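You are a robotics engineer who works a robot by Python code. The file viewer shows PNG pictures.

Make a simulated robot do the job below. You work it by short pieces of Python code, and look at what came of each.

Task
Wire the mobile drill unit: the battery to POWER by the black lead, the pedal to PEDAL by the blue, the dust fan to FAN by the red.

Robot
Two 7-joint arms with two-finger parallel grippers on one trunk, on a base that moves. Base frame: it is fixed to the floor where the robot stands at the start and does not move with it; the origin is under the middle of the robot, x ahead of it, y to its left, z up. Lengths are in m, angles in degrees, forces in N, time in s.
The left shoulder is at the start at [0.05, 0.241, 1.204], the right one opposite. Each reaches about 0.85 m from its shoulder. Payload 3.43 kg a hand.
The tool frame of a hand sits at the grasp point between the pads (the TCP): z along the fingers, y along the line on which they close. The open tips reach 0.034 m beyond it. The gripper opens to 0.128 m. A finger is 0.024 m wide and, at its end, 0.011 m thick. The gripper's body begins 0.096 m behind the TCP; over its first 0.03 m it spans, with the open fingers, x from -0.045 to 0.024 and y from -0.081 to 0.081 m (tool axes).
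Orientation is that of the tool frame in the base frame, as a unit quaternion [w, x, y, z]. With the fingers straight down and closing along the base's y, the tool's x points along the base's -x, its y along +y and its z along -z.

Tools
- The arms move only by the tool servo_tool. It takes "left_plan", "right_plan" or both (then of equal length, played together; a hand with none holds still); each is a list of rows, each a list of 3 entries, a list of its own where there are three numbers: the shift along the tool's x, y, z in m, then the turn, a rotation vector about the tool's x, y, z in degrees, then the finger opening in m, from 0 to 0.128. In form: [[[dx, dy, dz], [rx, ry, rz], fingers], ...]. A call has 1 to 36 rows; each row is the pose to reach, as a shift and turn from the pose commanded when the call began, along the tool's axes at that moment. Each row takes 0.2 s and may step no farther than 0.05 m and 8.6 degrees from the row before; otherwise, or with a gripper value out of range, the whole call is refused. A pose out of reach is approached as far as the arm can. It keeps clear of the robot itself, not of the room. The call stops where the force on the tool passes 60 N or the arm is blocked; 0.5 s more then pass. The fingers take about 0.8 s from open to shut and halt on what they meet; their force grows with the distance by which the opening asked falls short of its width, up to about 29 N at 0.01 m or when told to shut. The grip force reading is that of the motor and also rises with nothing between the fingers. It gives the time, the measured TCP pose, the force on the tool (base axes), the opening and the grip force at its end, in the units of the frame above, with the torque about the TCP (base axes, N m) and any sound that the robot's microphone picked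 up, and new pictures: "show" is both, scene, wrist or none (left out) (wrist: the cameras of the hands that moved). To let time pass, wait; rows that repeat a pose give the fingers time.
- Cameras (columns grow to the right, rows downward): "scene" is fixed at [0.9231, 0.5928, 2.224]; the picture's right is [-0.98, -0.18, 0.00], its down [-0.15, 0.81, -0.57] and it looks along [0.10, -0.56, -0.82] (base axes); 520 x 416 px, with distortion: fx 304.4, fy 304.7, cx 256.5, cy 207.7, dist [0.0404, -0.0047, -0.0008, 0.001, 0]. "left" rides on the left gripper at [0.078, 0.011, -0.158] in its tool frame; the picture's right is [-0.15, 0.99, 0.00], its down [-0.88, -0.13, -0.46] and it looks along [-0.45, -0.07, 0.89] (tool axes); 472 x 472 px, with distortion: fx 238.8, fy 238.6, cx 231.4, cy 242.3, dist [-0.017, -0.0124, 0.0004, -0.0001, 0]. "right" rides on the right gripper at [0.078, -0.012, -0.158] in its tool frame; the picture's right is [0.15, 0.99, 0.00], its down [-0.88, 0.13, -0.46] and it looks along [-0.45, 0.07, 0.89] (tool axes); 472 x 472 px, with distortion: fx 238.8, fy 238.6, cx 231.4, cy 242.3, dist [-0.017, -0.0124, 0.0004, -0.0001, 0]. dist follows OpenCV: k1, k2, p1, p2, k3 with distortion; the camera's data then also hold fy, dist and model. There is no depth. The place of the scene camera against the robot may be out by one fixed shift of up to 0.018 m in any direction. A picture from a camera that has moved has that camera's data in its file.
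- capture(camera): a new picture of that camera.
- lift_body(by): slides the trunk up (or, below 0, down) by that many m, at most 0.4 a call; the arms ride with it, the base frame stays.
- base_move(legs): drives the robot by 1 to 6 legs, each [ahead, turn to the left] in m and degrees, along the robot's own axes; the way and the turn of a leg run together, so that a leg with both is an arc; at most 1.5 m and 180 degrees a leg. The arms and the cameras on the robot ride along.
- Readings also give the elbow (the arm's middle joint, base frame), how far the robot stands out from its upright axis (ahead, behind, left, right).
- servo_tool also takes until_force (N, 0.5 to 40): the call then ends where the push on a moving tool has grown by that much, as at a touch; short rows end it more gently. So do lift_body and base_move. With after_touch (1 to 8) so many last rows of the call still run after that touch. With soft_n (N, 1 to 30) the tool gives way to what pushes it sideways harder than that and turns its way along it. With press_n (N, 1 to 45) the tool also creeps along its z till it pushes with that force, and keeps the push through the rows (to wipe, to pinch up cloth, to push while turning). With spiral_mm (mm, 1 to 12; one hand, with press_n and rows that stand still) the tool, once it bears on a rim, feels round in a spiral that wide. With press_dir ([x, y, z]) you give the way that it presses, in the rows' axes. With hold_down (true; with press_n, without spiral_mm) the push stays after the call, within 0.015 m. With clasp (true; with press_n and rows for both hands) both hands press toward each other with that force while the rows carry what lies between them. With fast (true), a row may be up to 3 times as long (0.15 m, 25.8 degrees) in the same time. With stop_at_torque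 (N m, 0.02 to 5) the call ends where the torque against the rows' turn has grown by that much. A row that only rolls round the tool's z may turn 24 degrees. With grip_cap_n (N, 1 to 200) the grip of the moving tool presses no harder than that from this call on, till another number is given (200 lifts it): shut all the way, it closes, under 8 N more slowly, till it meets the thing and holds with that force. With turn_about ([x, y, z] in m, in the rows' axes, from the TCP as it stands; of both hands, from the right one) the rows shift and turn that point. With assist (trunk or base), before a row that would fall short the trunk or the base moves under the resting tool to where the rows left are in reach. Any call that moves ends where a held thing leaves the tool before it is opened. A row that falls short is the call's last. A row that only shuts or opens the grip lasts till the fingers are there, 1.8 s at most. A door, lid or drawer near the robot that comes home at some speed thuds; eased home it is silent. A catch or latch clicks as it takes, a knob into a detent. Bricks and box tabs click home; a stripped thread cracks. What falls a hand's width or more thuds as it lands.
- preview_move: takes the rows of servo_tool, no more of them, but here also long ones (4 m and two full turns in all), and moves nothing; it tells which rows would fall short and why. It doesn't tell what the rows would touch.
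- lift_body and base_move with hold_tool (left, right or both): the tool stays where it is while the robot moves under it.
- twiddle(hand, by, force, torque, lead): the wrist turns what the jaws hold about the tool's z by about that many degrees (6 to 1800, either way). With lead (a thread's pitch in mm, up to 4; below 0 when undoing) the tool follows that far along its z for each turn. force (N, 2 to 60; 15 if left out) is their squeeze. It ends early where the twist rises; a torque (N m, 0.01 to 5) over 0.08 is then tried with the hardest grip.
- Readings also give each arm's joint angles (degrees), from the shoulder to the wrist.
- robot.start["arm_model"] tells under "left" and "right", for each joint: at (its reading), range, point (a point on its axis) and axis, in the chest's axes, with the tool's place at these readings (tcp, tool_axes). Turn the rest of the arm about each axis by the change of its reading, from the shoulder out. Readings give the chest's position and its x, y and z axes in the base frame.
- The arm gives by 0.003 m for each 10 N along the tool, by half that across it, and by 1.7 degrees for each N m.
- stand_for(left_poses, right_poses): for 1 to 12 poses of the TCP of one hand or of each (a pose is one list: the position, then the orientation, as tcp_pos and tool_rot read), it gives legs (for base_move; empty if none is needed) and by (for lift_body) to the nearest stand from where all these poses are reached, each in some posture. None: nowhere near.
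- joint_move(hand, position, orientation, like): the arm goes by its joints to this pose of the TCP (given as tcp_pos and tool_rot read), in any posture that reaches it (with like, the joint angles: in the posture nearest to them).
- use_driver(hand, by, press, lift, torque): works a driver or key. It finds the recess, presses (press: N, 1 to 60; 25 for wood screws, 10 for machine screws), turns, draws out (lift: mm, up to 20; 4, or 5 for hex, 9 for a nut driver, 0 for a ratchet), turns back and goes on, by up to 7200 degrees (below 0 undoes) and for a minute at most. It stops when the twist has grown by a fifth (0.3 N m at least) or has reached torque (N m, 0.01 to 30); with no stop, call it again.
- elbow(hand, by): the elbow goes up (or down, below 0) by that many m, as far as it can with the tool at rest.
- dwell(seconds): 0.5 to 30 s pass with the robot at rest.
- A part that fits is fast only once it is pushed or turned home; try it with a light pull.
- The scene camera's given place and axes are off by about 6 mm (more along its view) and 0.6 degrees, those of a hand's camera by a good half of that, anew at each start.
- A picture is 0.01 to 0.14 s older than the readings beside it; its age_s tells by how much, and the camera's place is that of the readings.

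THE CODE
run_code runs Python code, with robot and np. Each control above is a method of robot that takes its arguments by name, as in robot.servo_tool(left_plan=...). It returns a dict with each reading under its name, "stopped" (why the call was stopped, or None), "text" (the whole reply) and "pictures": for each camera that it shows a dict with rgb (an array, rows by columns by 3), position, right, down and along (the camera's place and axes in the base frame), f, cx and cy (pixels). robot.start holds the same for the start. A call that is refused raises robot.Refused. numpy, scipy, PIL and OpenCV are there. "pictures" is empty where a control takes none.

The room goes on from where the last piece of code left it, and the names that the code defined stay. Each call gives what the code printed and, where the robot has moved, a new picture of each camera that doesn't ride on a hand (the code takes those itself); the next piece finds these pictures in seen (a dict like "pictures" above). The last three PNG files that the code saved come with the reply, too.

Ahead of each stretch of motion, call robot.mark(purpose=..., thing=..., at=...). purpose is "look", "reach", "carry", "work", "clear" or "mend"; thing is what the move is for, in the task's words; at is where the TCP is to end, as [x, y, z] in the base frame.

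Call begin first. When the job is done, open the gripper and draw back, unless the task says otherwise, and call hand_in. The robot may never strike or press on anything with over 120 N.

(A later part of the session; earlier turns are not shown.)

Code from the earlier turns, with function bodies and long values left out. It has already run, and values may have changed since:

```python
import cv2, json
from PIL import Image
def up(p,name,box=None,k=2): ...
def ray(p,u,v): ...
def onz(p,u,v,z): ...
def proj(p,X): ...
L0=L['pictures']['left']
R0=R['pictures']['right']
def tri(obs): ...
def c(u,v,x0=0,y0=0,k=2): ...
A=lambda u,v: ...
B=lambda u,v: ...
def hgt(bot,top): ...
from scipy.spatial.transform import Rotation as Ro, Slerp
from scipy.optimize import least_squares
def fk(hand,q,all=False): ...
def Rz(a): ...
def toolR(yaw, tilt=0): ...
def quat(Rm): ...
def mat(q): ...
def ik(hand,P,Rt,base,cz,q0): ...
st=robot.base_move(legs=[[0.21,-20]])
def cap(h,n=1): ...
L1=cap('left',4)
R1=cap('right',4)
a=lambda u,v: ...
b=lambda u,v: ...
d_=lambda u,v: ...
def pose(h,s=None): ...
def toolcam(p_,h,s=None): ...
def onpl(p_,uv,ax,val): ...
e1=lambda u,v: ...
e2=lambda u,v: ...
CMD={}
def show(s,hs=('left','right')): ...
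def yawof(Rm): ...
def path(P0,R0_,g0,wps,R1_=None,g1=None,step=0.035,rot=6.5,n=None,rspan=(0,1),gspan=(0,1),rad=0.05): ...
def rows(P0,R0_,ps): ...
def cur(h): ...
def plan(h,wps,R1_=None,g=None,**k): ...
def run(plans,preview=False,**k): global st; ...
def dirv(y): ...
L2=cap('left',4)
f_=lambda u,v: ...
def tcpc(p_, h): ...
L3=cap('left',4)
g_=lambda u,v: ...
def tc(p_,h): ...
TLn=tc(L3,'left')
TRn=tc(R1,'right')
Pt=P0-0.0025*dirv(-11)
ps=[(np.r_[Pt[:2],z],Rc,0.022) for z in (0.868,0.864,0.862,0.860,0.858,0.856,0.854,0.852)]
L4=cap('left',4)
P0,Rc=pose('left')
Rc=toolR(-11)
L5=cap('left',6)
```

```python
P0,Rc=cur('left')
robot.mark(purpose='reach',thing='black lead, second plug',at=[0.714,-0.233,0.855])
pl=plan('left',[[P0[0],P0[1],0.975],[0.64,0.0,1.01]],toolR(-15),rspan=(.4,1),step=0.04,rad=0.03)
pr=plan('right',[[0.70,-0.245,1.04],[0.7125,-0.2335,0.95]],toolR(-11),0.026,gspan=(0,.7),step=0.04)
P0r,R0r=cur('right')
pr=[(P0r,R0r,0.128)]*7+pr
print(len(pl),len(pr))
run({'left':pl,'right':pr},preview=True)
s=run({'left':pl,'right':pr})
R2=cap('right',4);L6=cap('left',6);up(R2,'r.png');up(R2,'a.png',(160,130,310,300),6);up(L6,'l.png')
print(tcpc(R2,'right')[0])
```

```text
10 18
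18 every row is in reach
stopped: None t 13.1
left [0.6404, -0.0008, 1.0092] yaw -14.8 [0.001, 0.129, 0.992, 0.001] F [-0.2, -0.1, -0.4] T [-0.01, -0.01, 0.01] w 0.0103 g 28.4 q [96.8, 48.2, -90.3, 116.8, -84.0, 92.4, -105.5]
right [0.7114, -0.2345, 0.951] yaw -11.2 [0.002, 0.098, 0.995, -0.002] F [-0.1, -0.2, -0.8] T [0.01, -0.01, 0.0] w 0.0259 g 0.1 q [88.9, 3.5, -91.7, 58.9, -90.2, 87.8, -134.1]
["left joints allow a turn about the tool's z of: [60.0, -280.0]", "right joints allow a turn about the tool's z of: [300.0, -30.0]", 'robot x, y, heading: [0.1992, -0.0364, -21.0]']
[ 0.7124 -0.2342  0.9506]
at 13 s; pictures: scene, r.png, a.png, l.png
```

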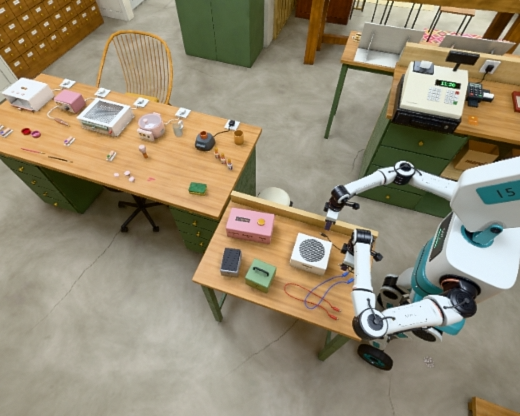

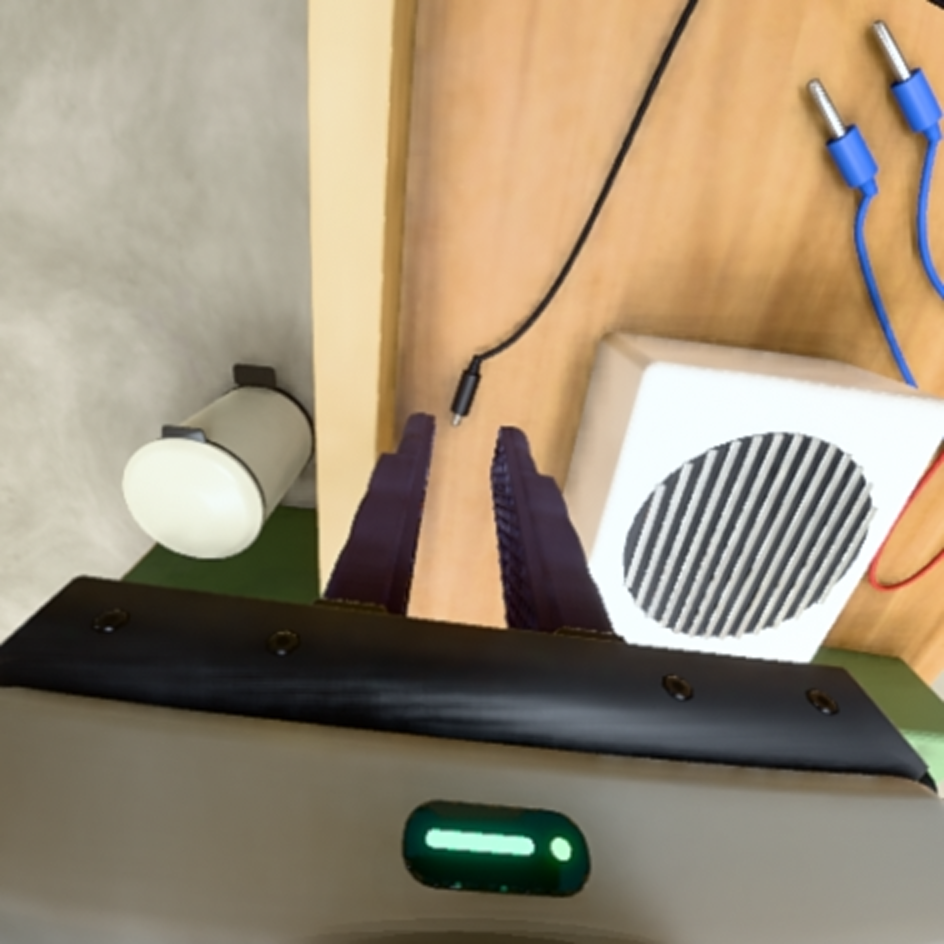

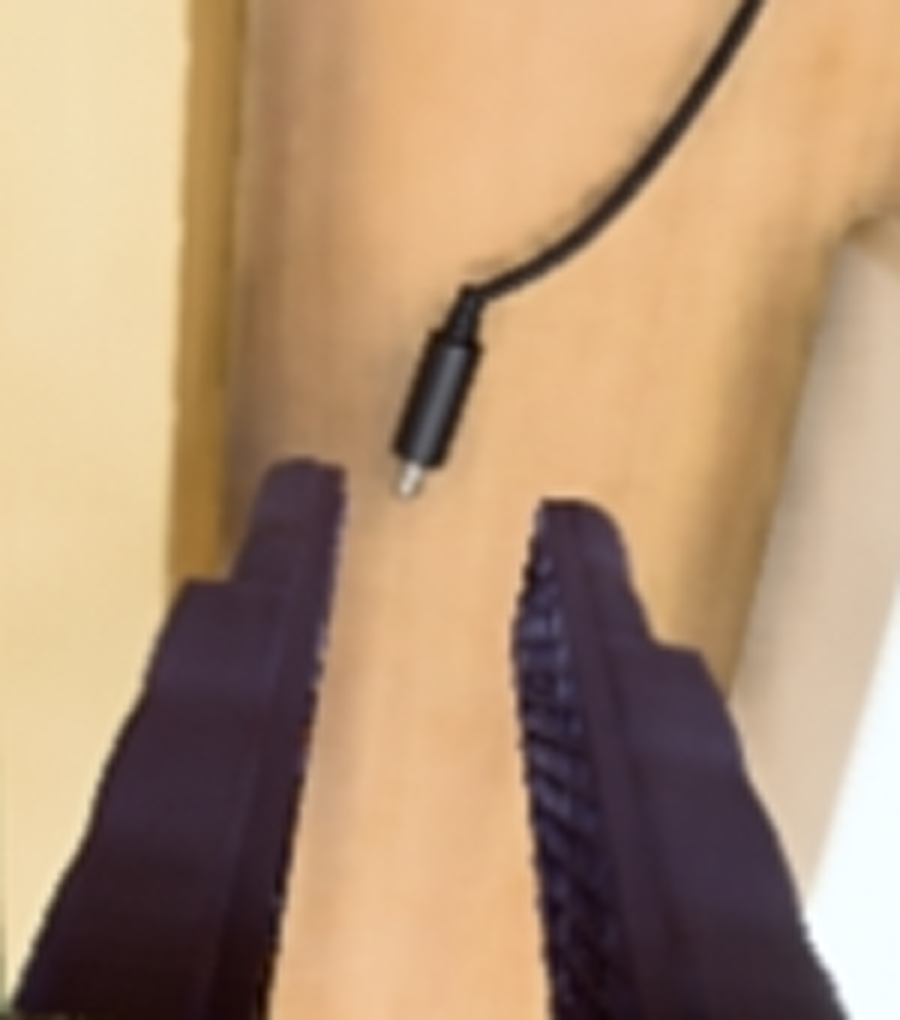

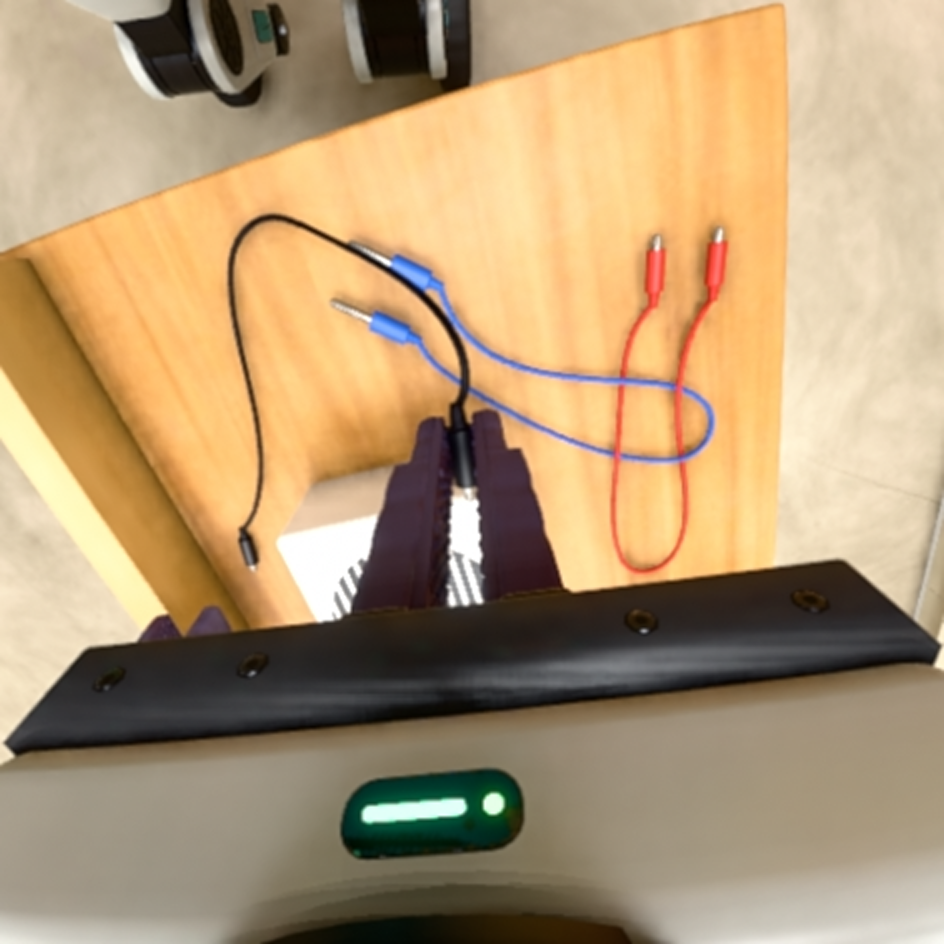

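```python
up(L6,'l.png',(150,100,390,200),5);up(R2,'r.png',(380,0,472,110),9);up(L6,'a.png',(190,160,280,260),10)
```

```text
at 13 s; pictures: l.png, r.png, a.png
```

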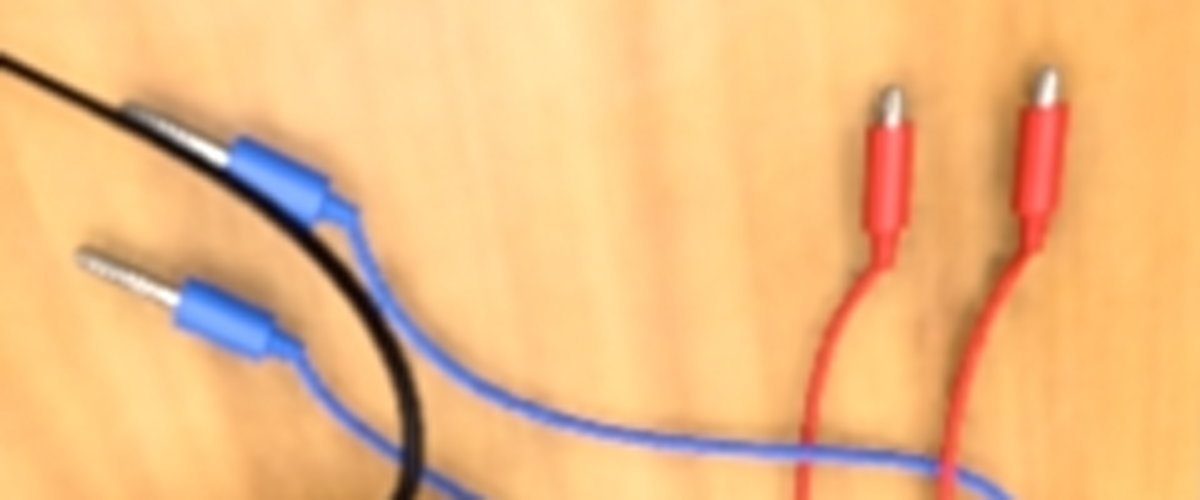

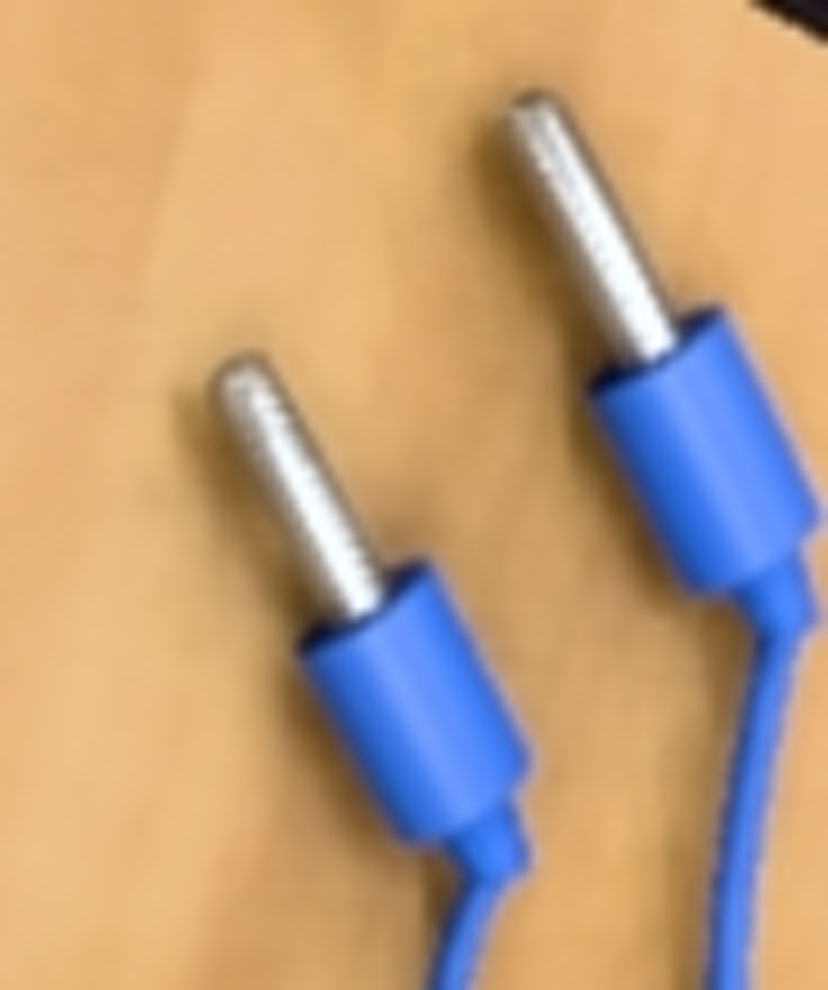

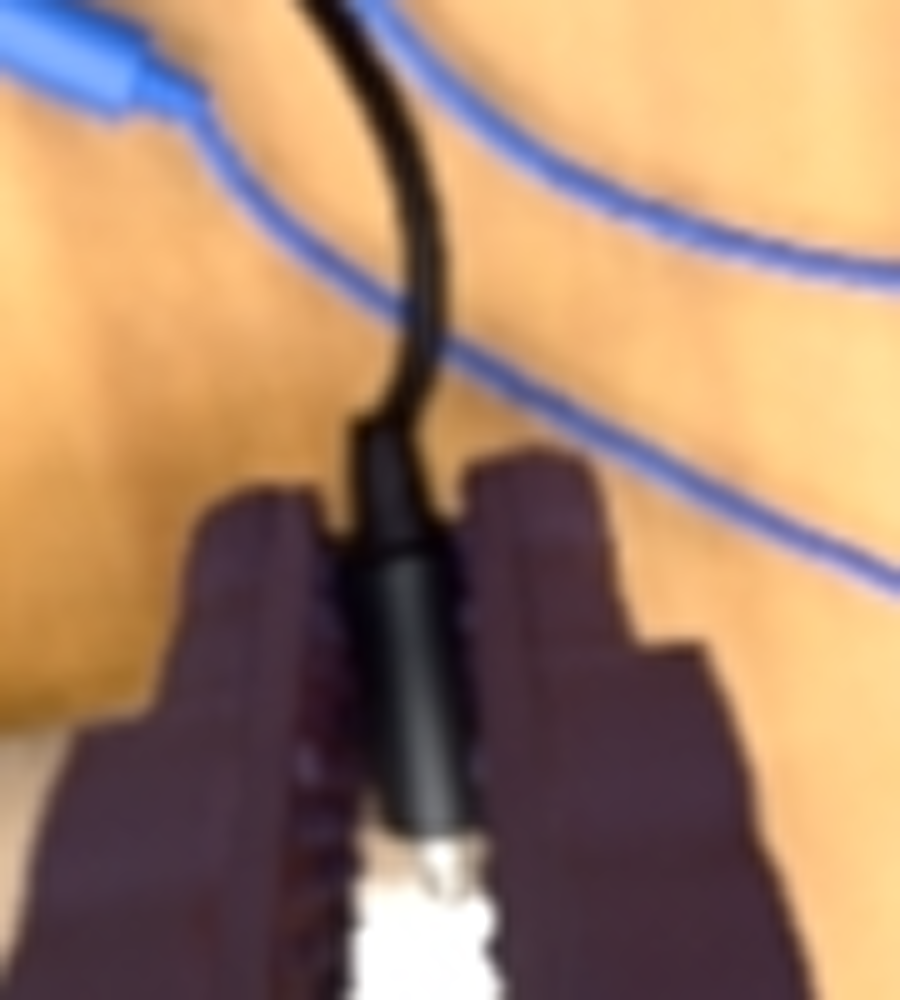

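```python
h6=lambda u,v:c(u,v,150,100,5); r2=lambda u,v:c(u,v,380,0,9)
PICS=dict(L0=L0,L1=L1,L2=L2,L3=L3,L4=L4,L6=L6,R0=R0,R1=R1,R2=R2)
HN=lambda n:'left' if n[0]=='L' else 'right'
OBS={
'Bf':(.8252,[('L1',a(278,448)),('L2',f_(459,455)),('L3',g_(438,692)),('L4',g_(447,806)),('R1',b(412,488))]),
'Bt':(.8252,[('L1',a(238,350)),('L2',f_(437,287)),('L3',g_(377,328)),('L4',g_(378,410)),('R1',b(428,368))]),
'b1':(.8278,[('L1',d_(205,400)),('R1',c(779,442)),('L0',c(346,512)),('R0',c(550,600)),('L6',h6(224,319)),('R2',r2(415,703))]),
'b2':(.8278,[('L1',d_(245,266)),('R1',c(811,413)),('L0',c(364,488)),('R0',c(579,585)),('R2',r2(705,452))]),
'r1':(.826,[('L1',d_(794,203)),('L0',c(500,517)),('L6',h6(887,177))]),
'r2':(.826,[('L1',d_(931,168)),('L0',c(533,521)),('L6',h6(1040,158))]),
'rail':(None,[('L1',c(161,250)),('R1',c(572,357))]),
'fanc':(None,[('L2',f_(652,200)),('L1',a(284,340)),('R2',c(649,366)),('L6',c(280,538))]),
}
k1=lambda u,v:c(u,v,110,180,12);k2=lambda u,v:c(u,v,280,200,12)
FO={'left':[(.128,1,-1,e1(745,230)),(.128,-1,-1,e1(790,372)),(.128,1,1,e2(106,97)),(.128,-1,1,e2(108,252)),
 (.026,1,1,f_(512,447)),(.026,1,-1,f_(320,482)),(.026,-1,-1,f_(348,610)),(.022,1,-1,g_(255,497)),(.022,1,1,g_(528,460)),(.022,-1,-1,g_(305,735))],
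 'right':[(.128,1,-1,k1(545,228)),(.128,-1,-1,k1(545,540)),(.128,1,1,k2(343,270)),(.128,-1,1,k2(260,545)),(.026,1,-1,f_(345,467)),(.026,1,1,f_(541,499)),(.026,-1,1,f_(512,630))]}
CAL={'left':np.zeros(6),'right':np.zeros(6)}
def corr(p_,h,x=None,dp=np.zeros(3),Rt=None):
    x=CAL[h] if x is None else x
    if Rt is None: Rt=tcpc(p_,h)[1]
    q=dict(p_); q['position']=p_['position']+Rt@x[:3]+dp
    Rr=Ro.from_rotvec(Rt@x[3:]).as_matrix()
    for k in('right','down','along'): q[k]=Rr@p_[k]
    return q
TN={'left':TLn,'right':TRn}
def ba():
    names=list(OBS);pn=list(PICS)
    X0=np.array([tri([(PICS[n],*uv) for n,uv in OBS[k][1]])[0] for k in names])
    def f(x):
        cal={'left':x[:6],'right':x[6:12]};hw,dw=x[12:14]
        X=x[14:14+3*len(names)].reshape(-1,3);D=x[14+3*len(names):].reshape(-1,3)
        C={n:corr(PICS[n],HN(n),cal[HN(n)],D[i]) for i,n in enumerate(pn)}
        r=[]
        for k,Xi in zip(names,X):
            z,o=OBS[k]
            if z: r.append([(Xi[2]-z)/.0007])
            for n,uv in o: r.append((proj(C[n],Xi)[0]-uv)/.4)
        for h in FO:
            T_=corr(TN[h],h,cal[h],Rt=np.eye(3))
            for w,sx,sy,uv in FO[h]: r.append((proj(T_,[sx*hw,sy*(w/2+dw),.034])[0]-uv)/.4)
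            r+= [cal[h][:3]/.003,cal[h][3:]/.006]
        r+=[D.ravel()/.0008,[dw/.0005]]
        return np.concatenate(r)
    x0=np.r_[np.zeros(12),.0115,0,X0.ravel(),np.zeros(3*len(pn))]
    r=least_squares(f,x0,x_scale=.001)
    CAL['left'],CAL['right']=r.x[:6],r.x[6:12]
    print('rms',np.sqrt(np.mean(r.fun**2)),CAL,r.x[12:14])
    W=dict(zip(names,r.x[14:14+3*len(names)].reshape(-1,3)));print(W);return W
W=ba()
R2c=corr(R2,'right')
Af,Ar,At=[onz(R2c,*f_(*q),.8252) for q in[(416,456),(457,340),(470,292)]]
print(Af,Ar,At,np.degrees(np.arctan2(*(Af-At)[1::-1])))
print('rail',onz(R2c,*f_(185,200),.886),onz(R2c,*f_(167,570),.886),onz(R2c,*f_(240,150),.82),onz(R2c,*f_(222,500),.82))
TLc=corr(TLn,'left',Rt=np.eye(3))
print('held',[onpl(TLc,g_(*q),2,.029) for q in[(452,900),(441,815),(398,545)]])
```

```text
rms 0.8866796267054031 {'left': array([-0.0031,  0.0005,  0.0019,  0.0014, -0.0023,  0.004 ]), 'right': array([-0.0023,  0.0014,  0.0029,  0.0062,  0.0033, -0.006 ])} [0.0111 0.0006]
{'Bf': array([ 0.7358, -0.1984,  0.8254]), 'Bt': array([ 0.7014, -0.1919,  0.8252]), 'b1': array([ 0.6001, -0.0376,  0.8278]), 'b2': array([ 0.5746, -0.0094,  0.8275]), 'r1': array([0.6368, 0.137 , 0.8258]), 'r2': array([0.6476, 0.1749, 0.826 ]), 'rail': array([ 0.4623, -0.2382,  0.8856]), 'fanc': array([ 0.6848, -0.1538,  0.8997])}
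[ 0.7276 -0.2386  0.8252] [ 0.7042 -0.2294  0.8252] [ 0.695  -0.2266  0.8252] -20.071439346661382
rail [ 0.6669 -0.2689  0.886 ] [ 0.7257 -0.2789  0.886 ] [ 0.6677 -0.2692  0.82  ] [ 0.7374 -0.28    0.82  ]
held [array([-0.0269, -0.0007,  0.029 ]), array([-0.0184, -0.0004,  0.029 ]), array([ 0.0068, -0.0002,  0.029 ])]
at 13 s; pictures: none, as the robot has not moved
```

```python
Pg=Af-0.017*dirv(-20)
pr=plan('right',[[Pg[0],Pg[1],0.91],[Pg[0],Pg[1],0.8552]],toolR(-20),0.023,gspan=(0,.4),rspan=(0,.5),step=0.02)
s=run({'right':pr})
R3=cap('right',4);up(R3,'a.png',(190,160,280,260),10);print(tcpc(R3,'right')[0])
```

```text
stopped: None t 14.7
right [0.7125, -0.2317, 0.8572] yaw -20.0 [-0.001, 0.174, 0.985, 0.0] F [0.3, 0.6, 1.1] T [-0.04, -0.02, -0.03] w 0.0228 g 0.0 q [80.2, 0.9, -95.7, 53.2, -94.4, 79.6, -127.4]
["right joints allow a turn about the tool's z of: [300.0, -40.0]", 'robot x, y, heading: [0.1992, -0.0364, -21.0]']
[ 0.7138 -0.2326  0.8584]
at 15 s; pictures: scene, a.png
```

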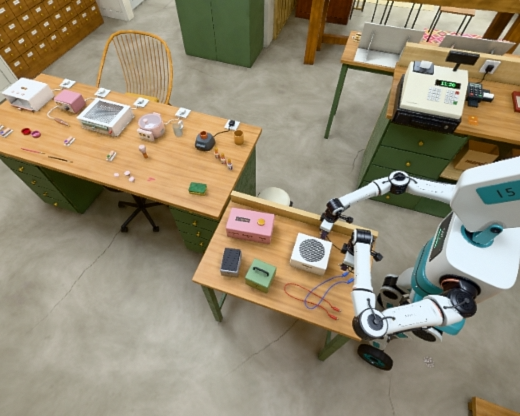

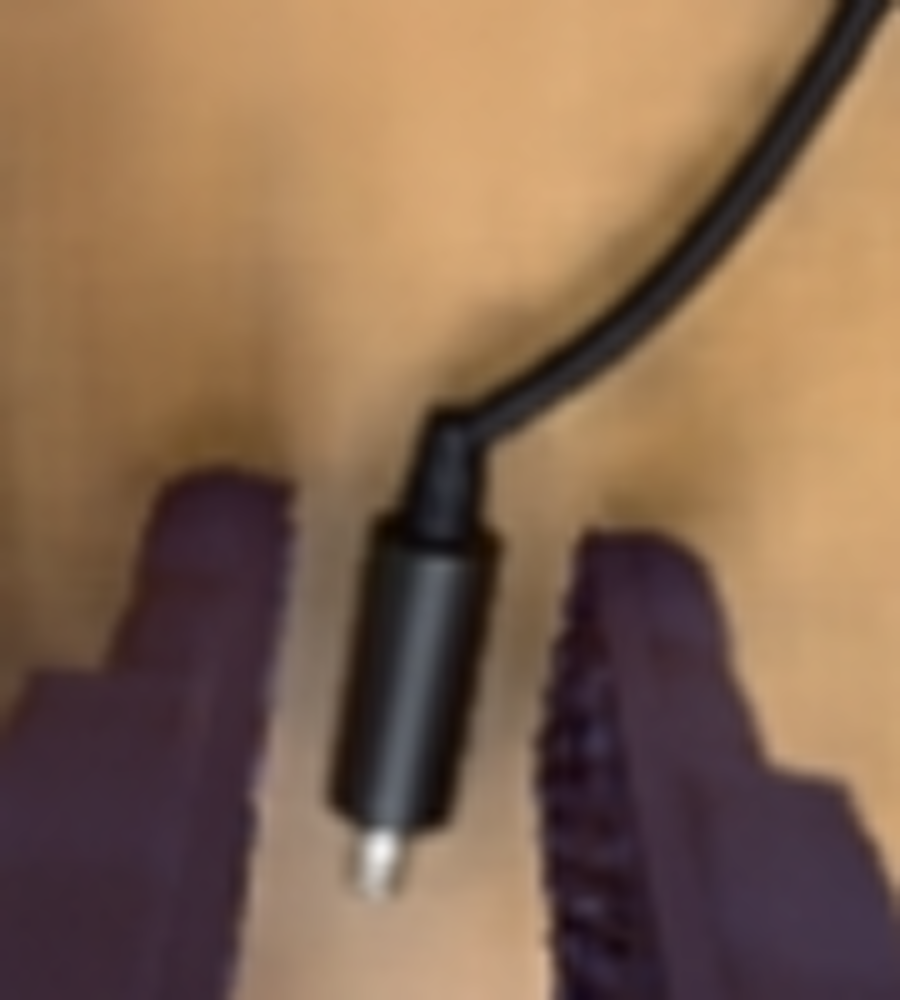

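```python
TRc=corr(TRn,'right',Rt=np.eye(3))
q=[onpl(TRc,g_(*q),2,.858-.8252) for q in[(372,897),(390,808),(438,535)]];print(q)
P0,Rc=cur('right')
sh=(-0.017-q[1][0]); print(sh)
Pt=P0+sh*dirv(-20)
ps=[(np.r_[Pt[:2],P0[2]-dz],Rc,0.023) for dz in (0.0015,0.003,0.0045,0.006,0.005)]
s=run({'right':ps},until_force=2.5,after_touch=1)
R4=cap('right',4);print(tcpc(R4,'right')[0])
P0=pose('right')[0];CMD['right']=(P0,Rc)
s=run({'right':[(P0,Rc,0.0)]})
R5=cap('right',6);up(R5,'a.png',(190,160,280,260),10);print(tcpc(R5,'right')[0])
```

```text
[array([-0.0256, -0.0003,  0.0328]), array([-0.0166, -0.    ,  0.0328]), array([0.0091, 0.0003, 0.0328])]
-0.00044361842659781936
stopped: None t 16.4
right [0.712, -0.2339, 0.8559] yaw -20.3 [0.001, 0.176, 0.984, -0.001] F [-0.5, 0.8, 0.3] T [0.01, 0.01, -0.01] w 0.0228 g 0.0 q [80.0, 1.2, -95.9, 53.6, -94.6, 79.3, -127.2]
["right joints allow a turn about the tool's z of: [300.0, -40.0]", 'a touch in row 4; it went on from row 5', 'robot x, y, heading: [0.1992, -0.0364, -21.0]']
[ 0.7117 -0.2324  0.8554]
stopped: None t 17.2
right [0.712, -0.2339, 0.8559] yaw -20.3 [0.0, 0.176, 0.984, -0.001] F [-0.3, 0.3, 0.2] T [0.03, -0.03, 0.02] w 0.0106 g 29.1 q [80.0, 1.2, -95.9, 53.6, -94.6, 79.3, -127.2]
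["right joints allow a turn about the tool's z of: [300.0, -40.0]", 'robot x, y, heading: [0.1992, -0.0364, -21.0]']
[ 0.7117 -0.2323  0.8554]
at 17 s; pictures: scene, a.png
```

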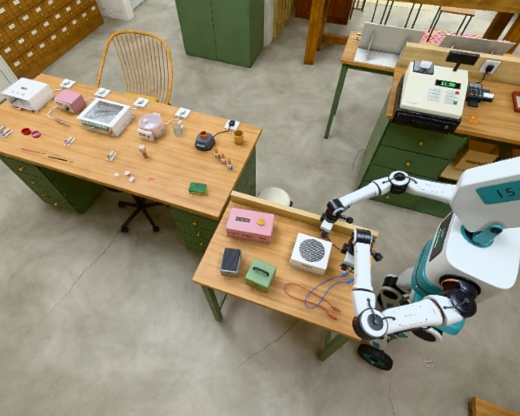

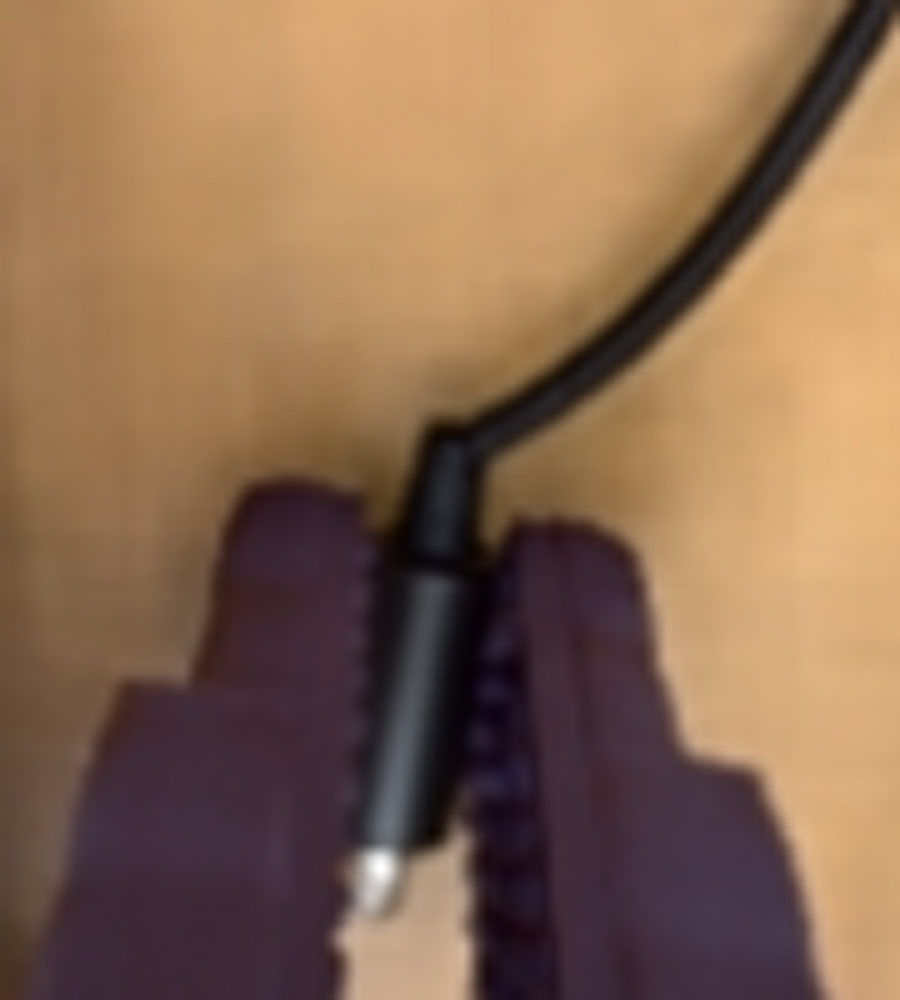

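```python
robot.mark(purpose='carry',thing='black lead',at=[1.14,-0.11,0.89])
bx=np.array([0.199,-0.0364,0]);hd=-20.7
PL=bx+Rz(hd)@[0.43,0.14,1.16];PR=bx+Rz(hd)@[0.41,-0.14,1.16]
P0,_=cur('right')
pr=plan('right',[[P0[0],P0[1],0.99],PR],toolR(hd),step=0.04)
pl=plan('left',[PL],toolR(hd),n=len(pr)-2)
pl=[(*cur('left'),0.0)]*2+pl
s=run({'left':pl,'right':pr})
def drive(legs):
    global st
    s=robot.base_move(legs=legs); st={**st,**s}; CMD.clear(); show(s); return s
s=drive([[-0.08,100]])
L7=cap('left');R7=cap('right');up(L7,'l.png');up(R7,'r.png')
```

```text
stopped: None t 20.1
left [0.6508, -0.0608, 1.1567] yaw -20.7 [0.0, 0.18, 0.984, 0.002] F [-0.6, 0.2, -0.3] T [0.0, 0.06, 0.02] w 0.0103 g 28.7 q [114.3, 33.1, -87.4, 96.4, -67.5, 103.3, -113.6]
right [0.533, -0.3116, 1.1581] yaw -20.6 [0.001, 0.179, 0.984, 0.002] F [-0.2, 0.5, 1.0] T [0.0, 0.04, 0.01] w 0.0105 g 29.1 q [113.2, 35.8, -84.2, 101.7, -66.9, 104.3, -110.1]
["left joints allow a turn about the tool's z of: [60.0, -310.0]", "right joints allow a turn about the tool's z of: [310.0, -60.0]", 'robot x, y, heading: [0.1992, -0.0364, -21.0]']
stopped: None t 24.9
left [0.0776, 0.3748, 1.1574] yaw 80.5 [-0.002, -0.646, 0.763, 0.001] F [-0.5, 0.2, 0.4] T [0.02, 0.03, -0.05] w 0.0103 g 29.0 q [114.3, 33.2, -87.3, 96.5, -67.6, 103.4, -113.5]
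right [0.3468, 0.3081, 1.1564] yaw 80.5 [-0.001, -0.646, 0.763, 0.001] F [0.4, -0.3, -0.3] T [-0.02, 0.01, 0.0] w 0.0105 g 28.6 q [113.2, 35.6, -84.2, 101.5, -66.9, 104.3, -110.2]
['robot x, y, heading: [0.1392, -0.0709, 80.4]']
at 25 s; pictures: scene, l.png, r.png
```

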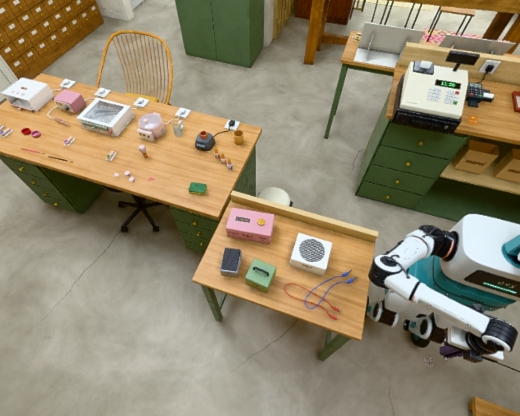

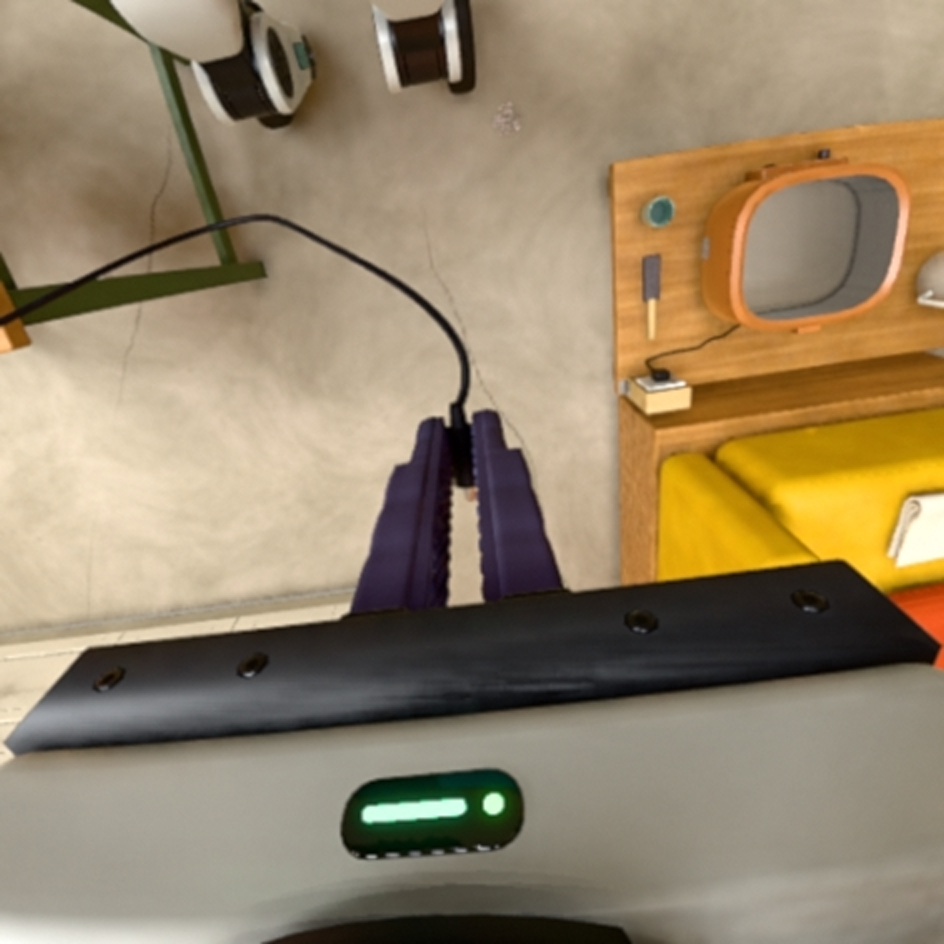

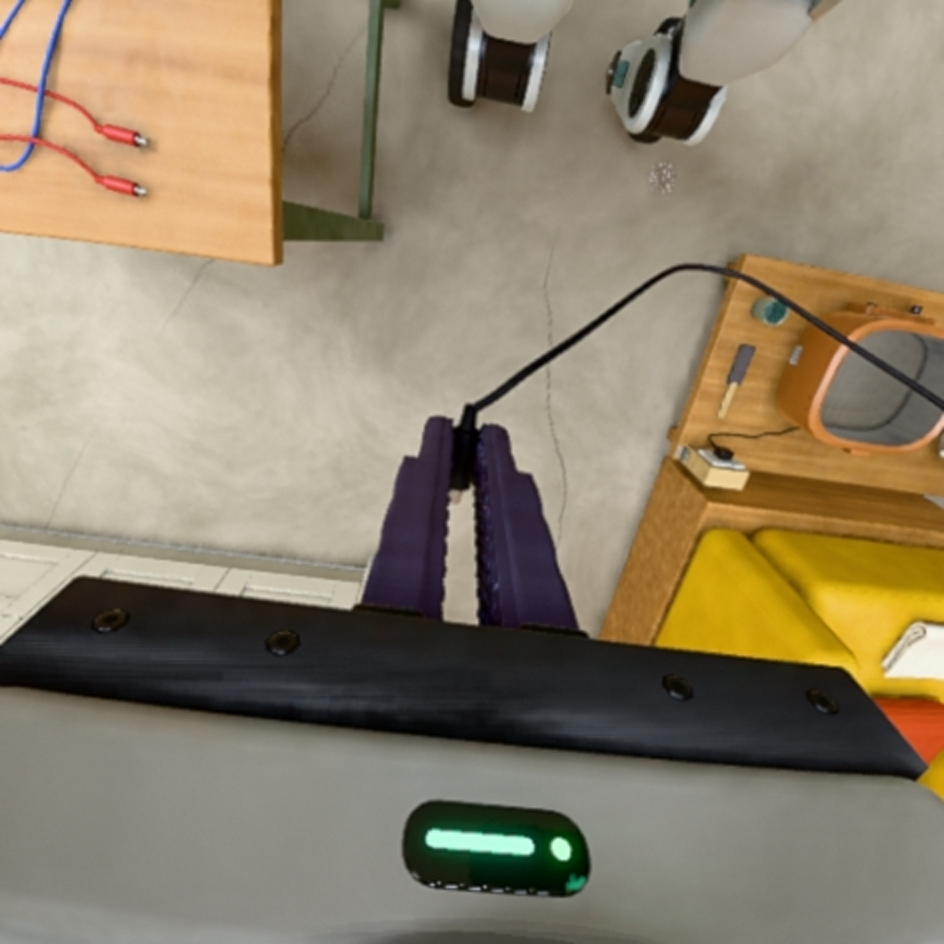

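```python
print('platform',tri([(L7,*c(613,165)),(R7,*c(742,256))]),'bench',tri([(L7,*c(655,428)),(R7,*c(708,503))]),tri([(L7,*c(620,397)),(R7,*c(672,460))]))
print('cab',onz(R7,*c(0,528),0),onz(R7,*c(365,568),0),onz(L7,*c(0,633),0),onz(L7,*c(350,592),0))
def sim(x,y,h,legs):
    out=[]
    for d,t in legs:
        for i in range(10):
            h+=t/20; x+=d/10*np.cos(np.radians(h)); y+=d/10*np.sin(np.radians(h)); h+=t/20; out.append((x,y,h))
    return np.array(out)
legs=[[0.355,0],[0.545,-89],[0.385,0],[0.05,-86]]
o=sim(0.1392,-0.0709,80.4,legs);print(o[9::10], np.min(np.linalg.norm(o[:,:2]-[0.525,0.243],axis=1)))
```

```text
platform (array([-0.2928,  0.2599,  0.1357]), [0.0059, 0.0059]) bench (array([-0.2386,  0.7887,  0.3229]), [0.0102, 0.0102]) (array([-0.2211,  0.7642,  0.1334]), [0.0067, 0.0067])
cab [1.8957 1.0326 0.    ] [0.6906 1.2147 0.    ] [2.1266 0.9928 0.    ] [0.761  1.2145 0.    ]
[[  0.1984   0.2791  80.4   ]
 [  0.5972   0.5678  -8.6   ]
 [  0.9779   0.5102  -8.6   ]
 [  1.0061   0.4746 -94.6   ]] 0.32141326720733987
at 25 s; pictures: none, as the robot has not moved
```

```python
s=drive([[0.355,0],[0.545,-89],[0.395,0],[0.05,-86]])
L8=cap('left',6);R8=cap('right',6);up(L8,'l.png');up(R8,'r.png')
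```

```text
stopped: None t 36.9
left [1.1308, 0.0544, 1.1568] yaw -93.0 [0.001, 0.725, 0.688, 0.001] F [-0.4, 0.0, -0.4] T [0.0, 0.01, -0.01] w 0.0103 g 29.7 q [114.2, 33.3, -87.2, 96.6, -67.6, 103.4, -113.4]
right [0.8566, 0.0898, 1.1593] yaw -93.0 [0.001, 0.725, 0.688, 0.002] F [0.8, -1.2, 0.2] T [0.03, 0.02, 0.0] w 0.0105 g 28.9 q [113.1, 35.6, -84.1, 101.4, -67.0, 104.4, -110.2]
['robot x, y, heading: [1.0144, 0.4872, -93.2]', 'cut short: leg 2']
at 37 s; pictures: scene, l.png, r.png
```

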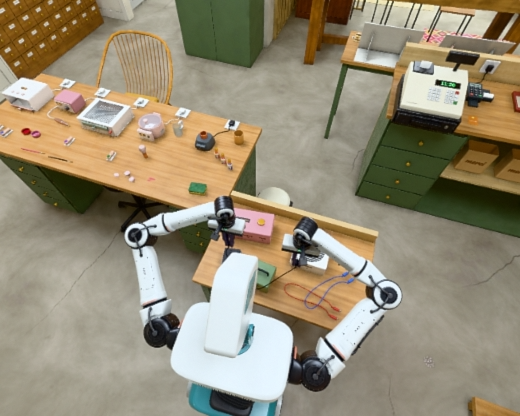

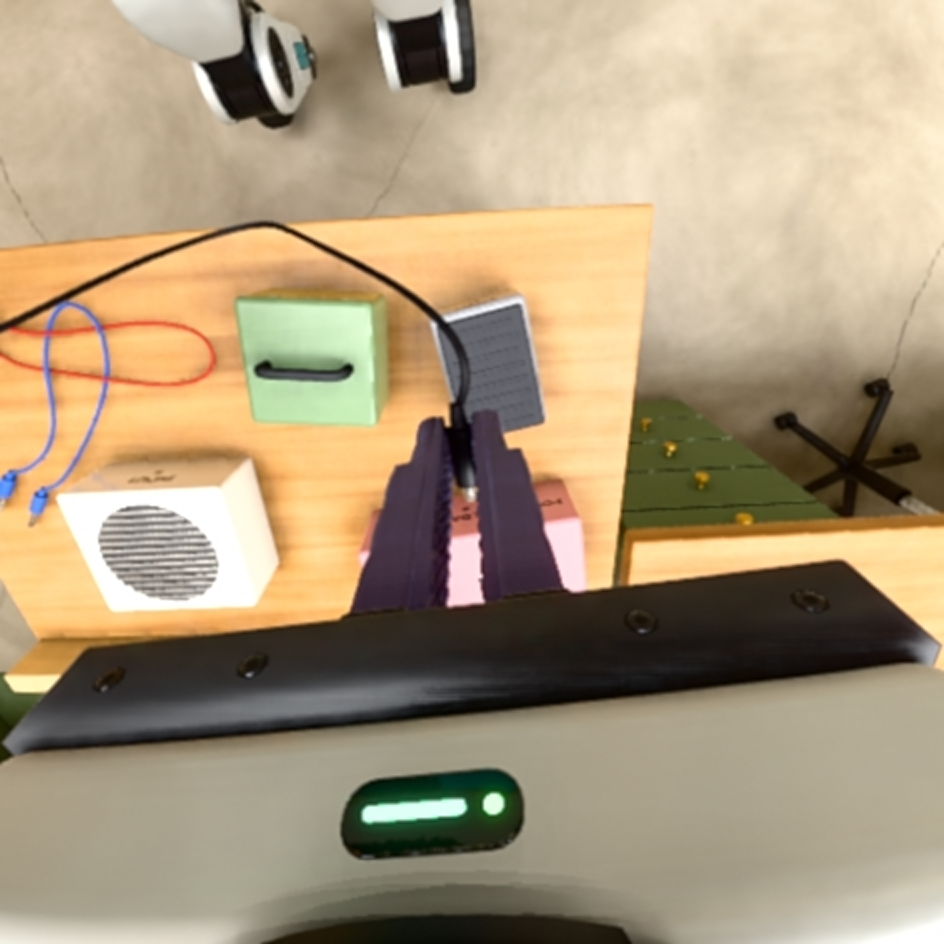

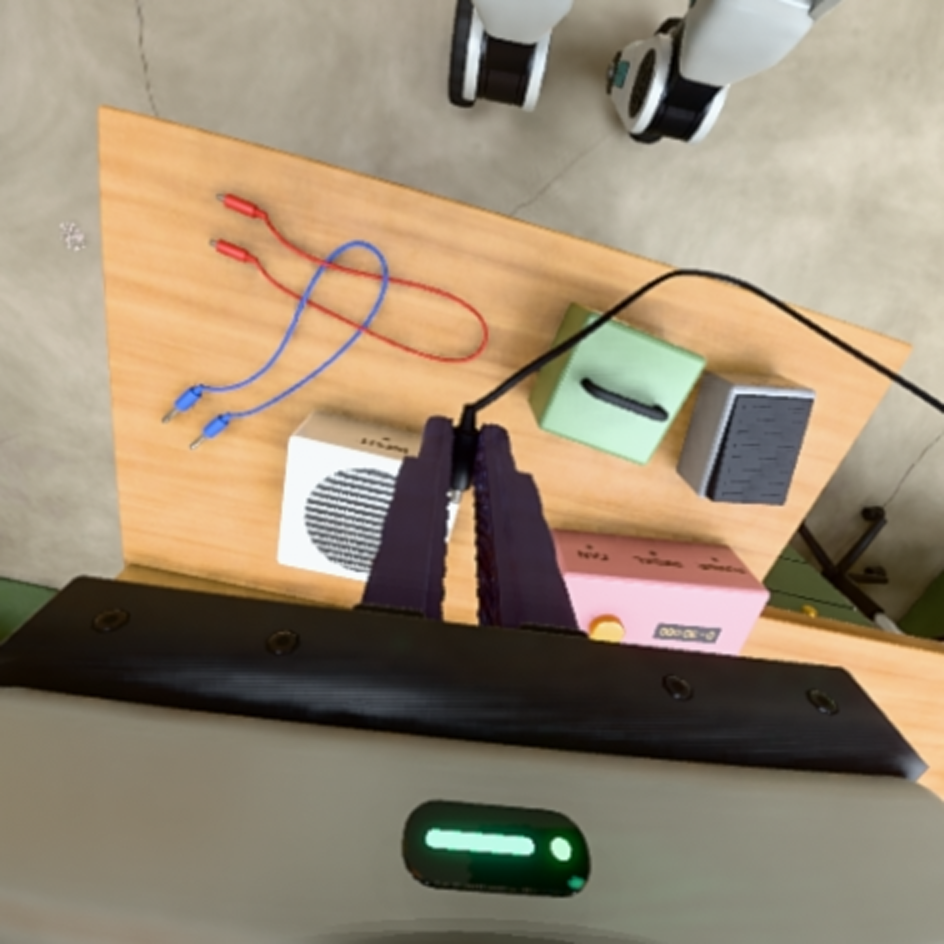

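```python
print(s['text'])
def upr(p_,name,box,k):
    x0,y0,x1,y1=box; im=cv2.resize(p_['rgb'][y0:y1,x0:x1],None,fx=k,fy=k,interpolation=cv2.INTER_CUBIC); Image.fromarray(im[::-1,::-1].copy()).save(name)
up(R8,'r.png',(260,140,420,330),6);up(L8,'l.png',(110,130,310,310),5);upr(R8,'a.png',(270,255,390,330),9)
```

```text
clock: 36.9
left_tcp_pos: [1.1308, 0.0544, 1.1568]
left_tool_rot: [0.001, 0.725, 0.688, 0.001]
left_wrist_force: [-0.4, 0.0, -0.4]
left_wrist_torque: [0.0, 0.01, -0.01]
left_gripper_width: 0.0103
left_finger_force: 29.7
left_joint angles: [114.2, 33.3, -87.2, 96.6, -67.6, 103.4, -113.4]
left_elbow: [1.3959, 0.1712, 1.3178]
right_tcp_pos: [0.8566, 0.0898, 1.1593]
right_tool_rot: [0.001, 0.725, 0.688, 0.002]
right_wrist_force: [0.8, -1.2, 0.2]
right_wrist_torque: [0.03, 0.02, 0.0]
right_gripper_width: 0.0105
right_finger_force: 28.9
right_joint angles: [113.1, 35.6, -84.1, 101.4, -67.0, 104.4, -110.2]
right_elbow: [0.5942, 0.2177, 1.3124]
trunk travel left (down, up): [-0.377, 0.024]
robot x, y, heading: [1.0144, 0.4872, -93.2]
stands out: [0.474, 0.28, 0.456, 0.467]
chest position: [1.0179, 0.4891, 1.2055]
chest axes: [[-0.054, -0.9985, 0.0001], [0.9985, -0.054, -0.0002], [0.0003, 0.0, 1.0]]
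cut short: leg 2
at 37 s; pictures: r.png, l.png, a.png
```

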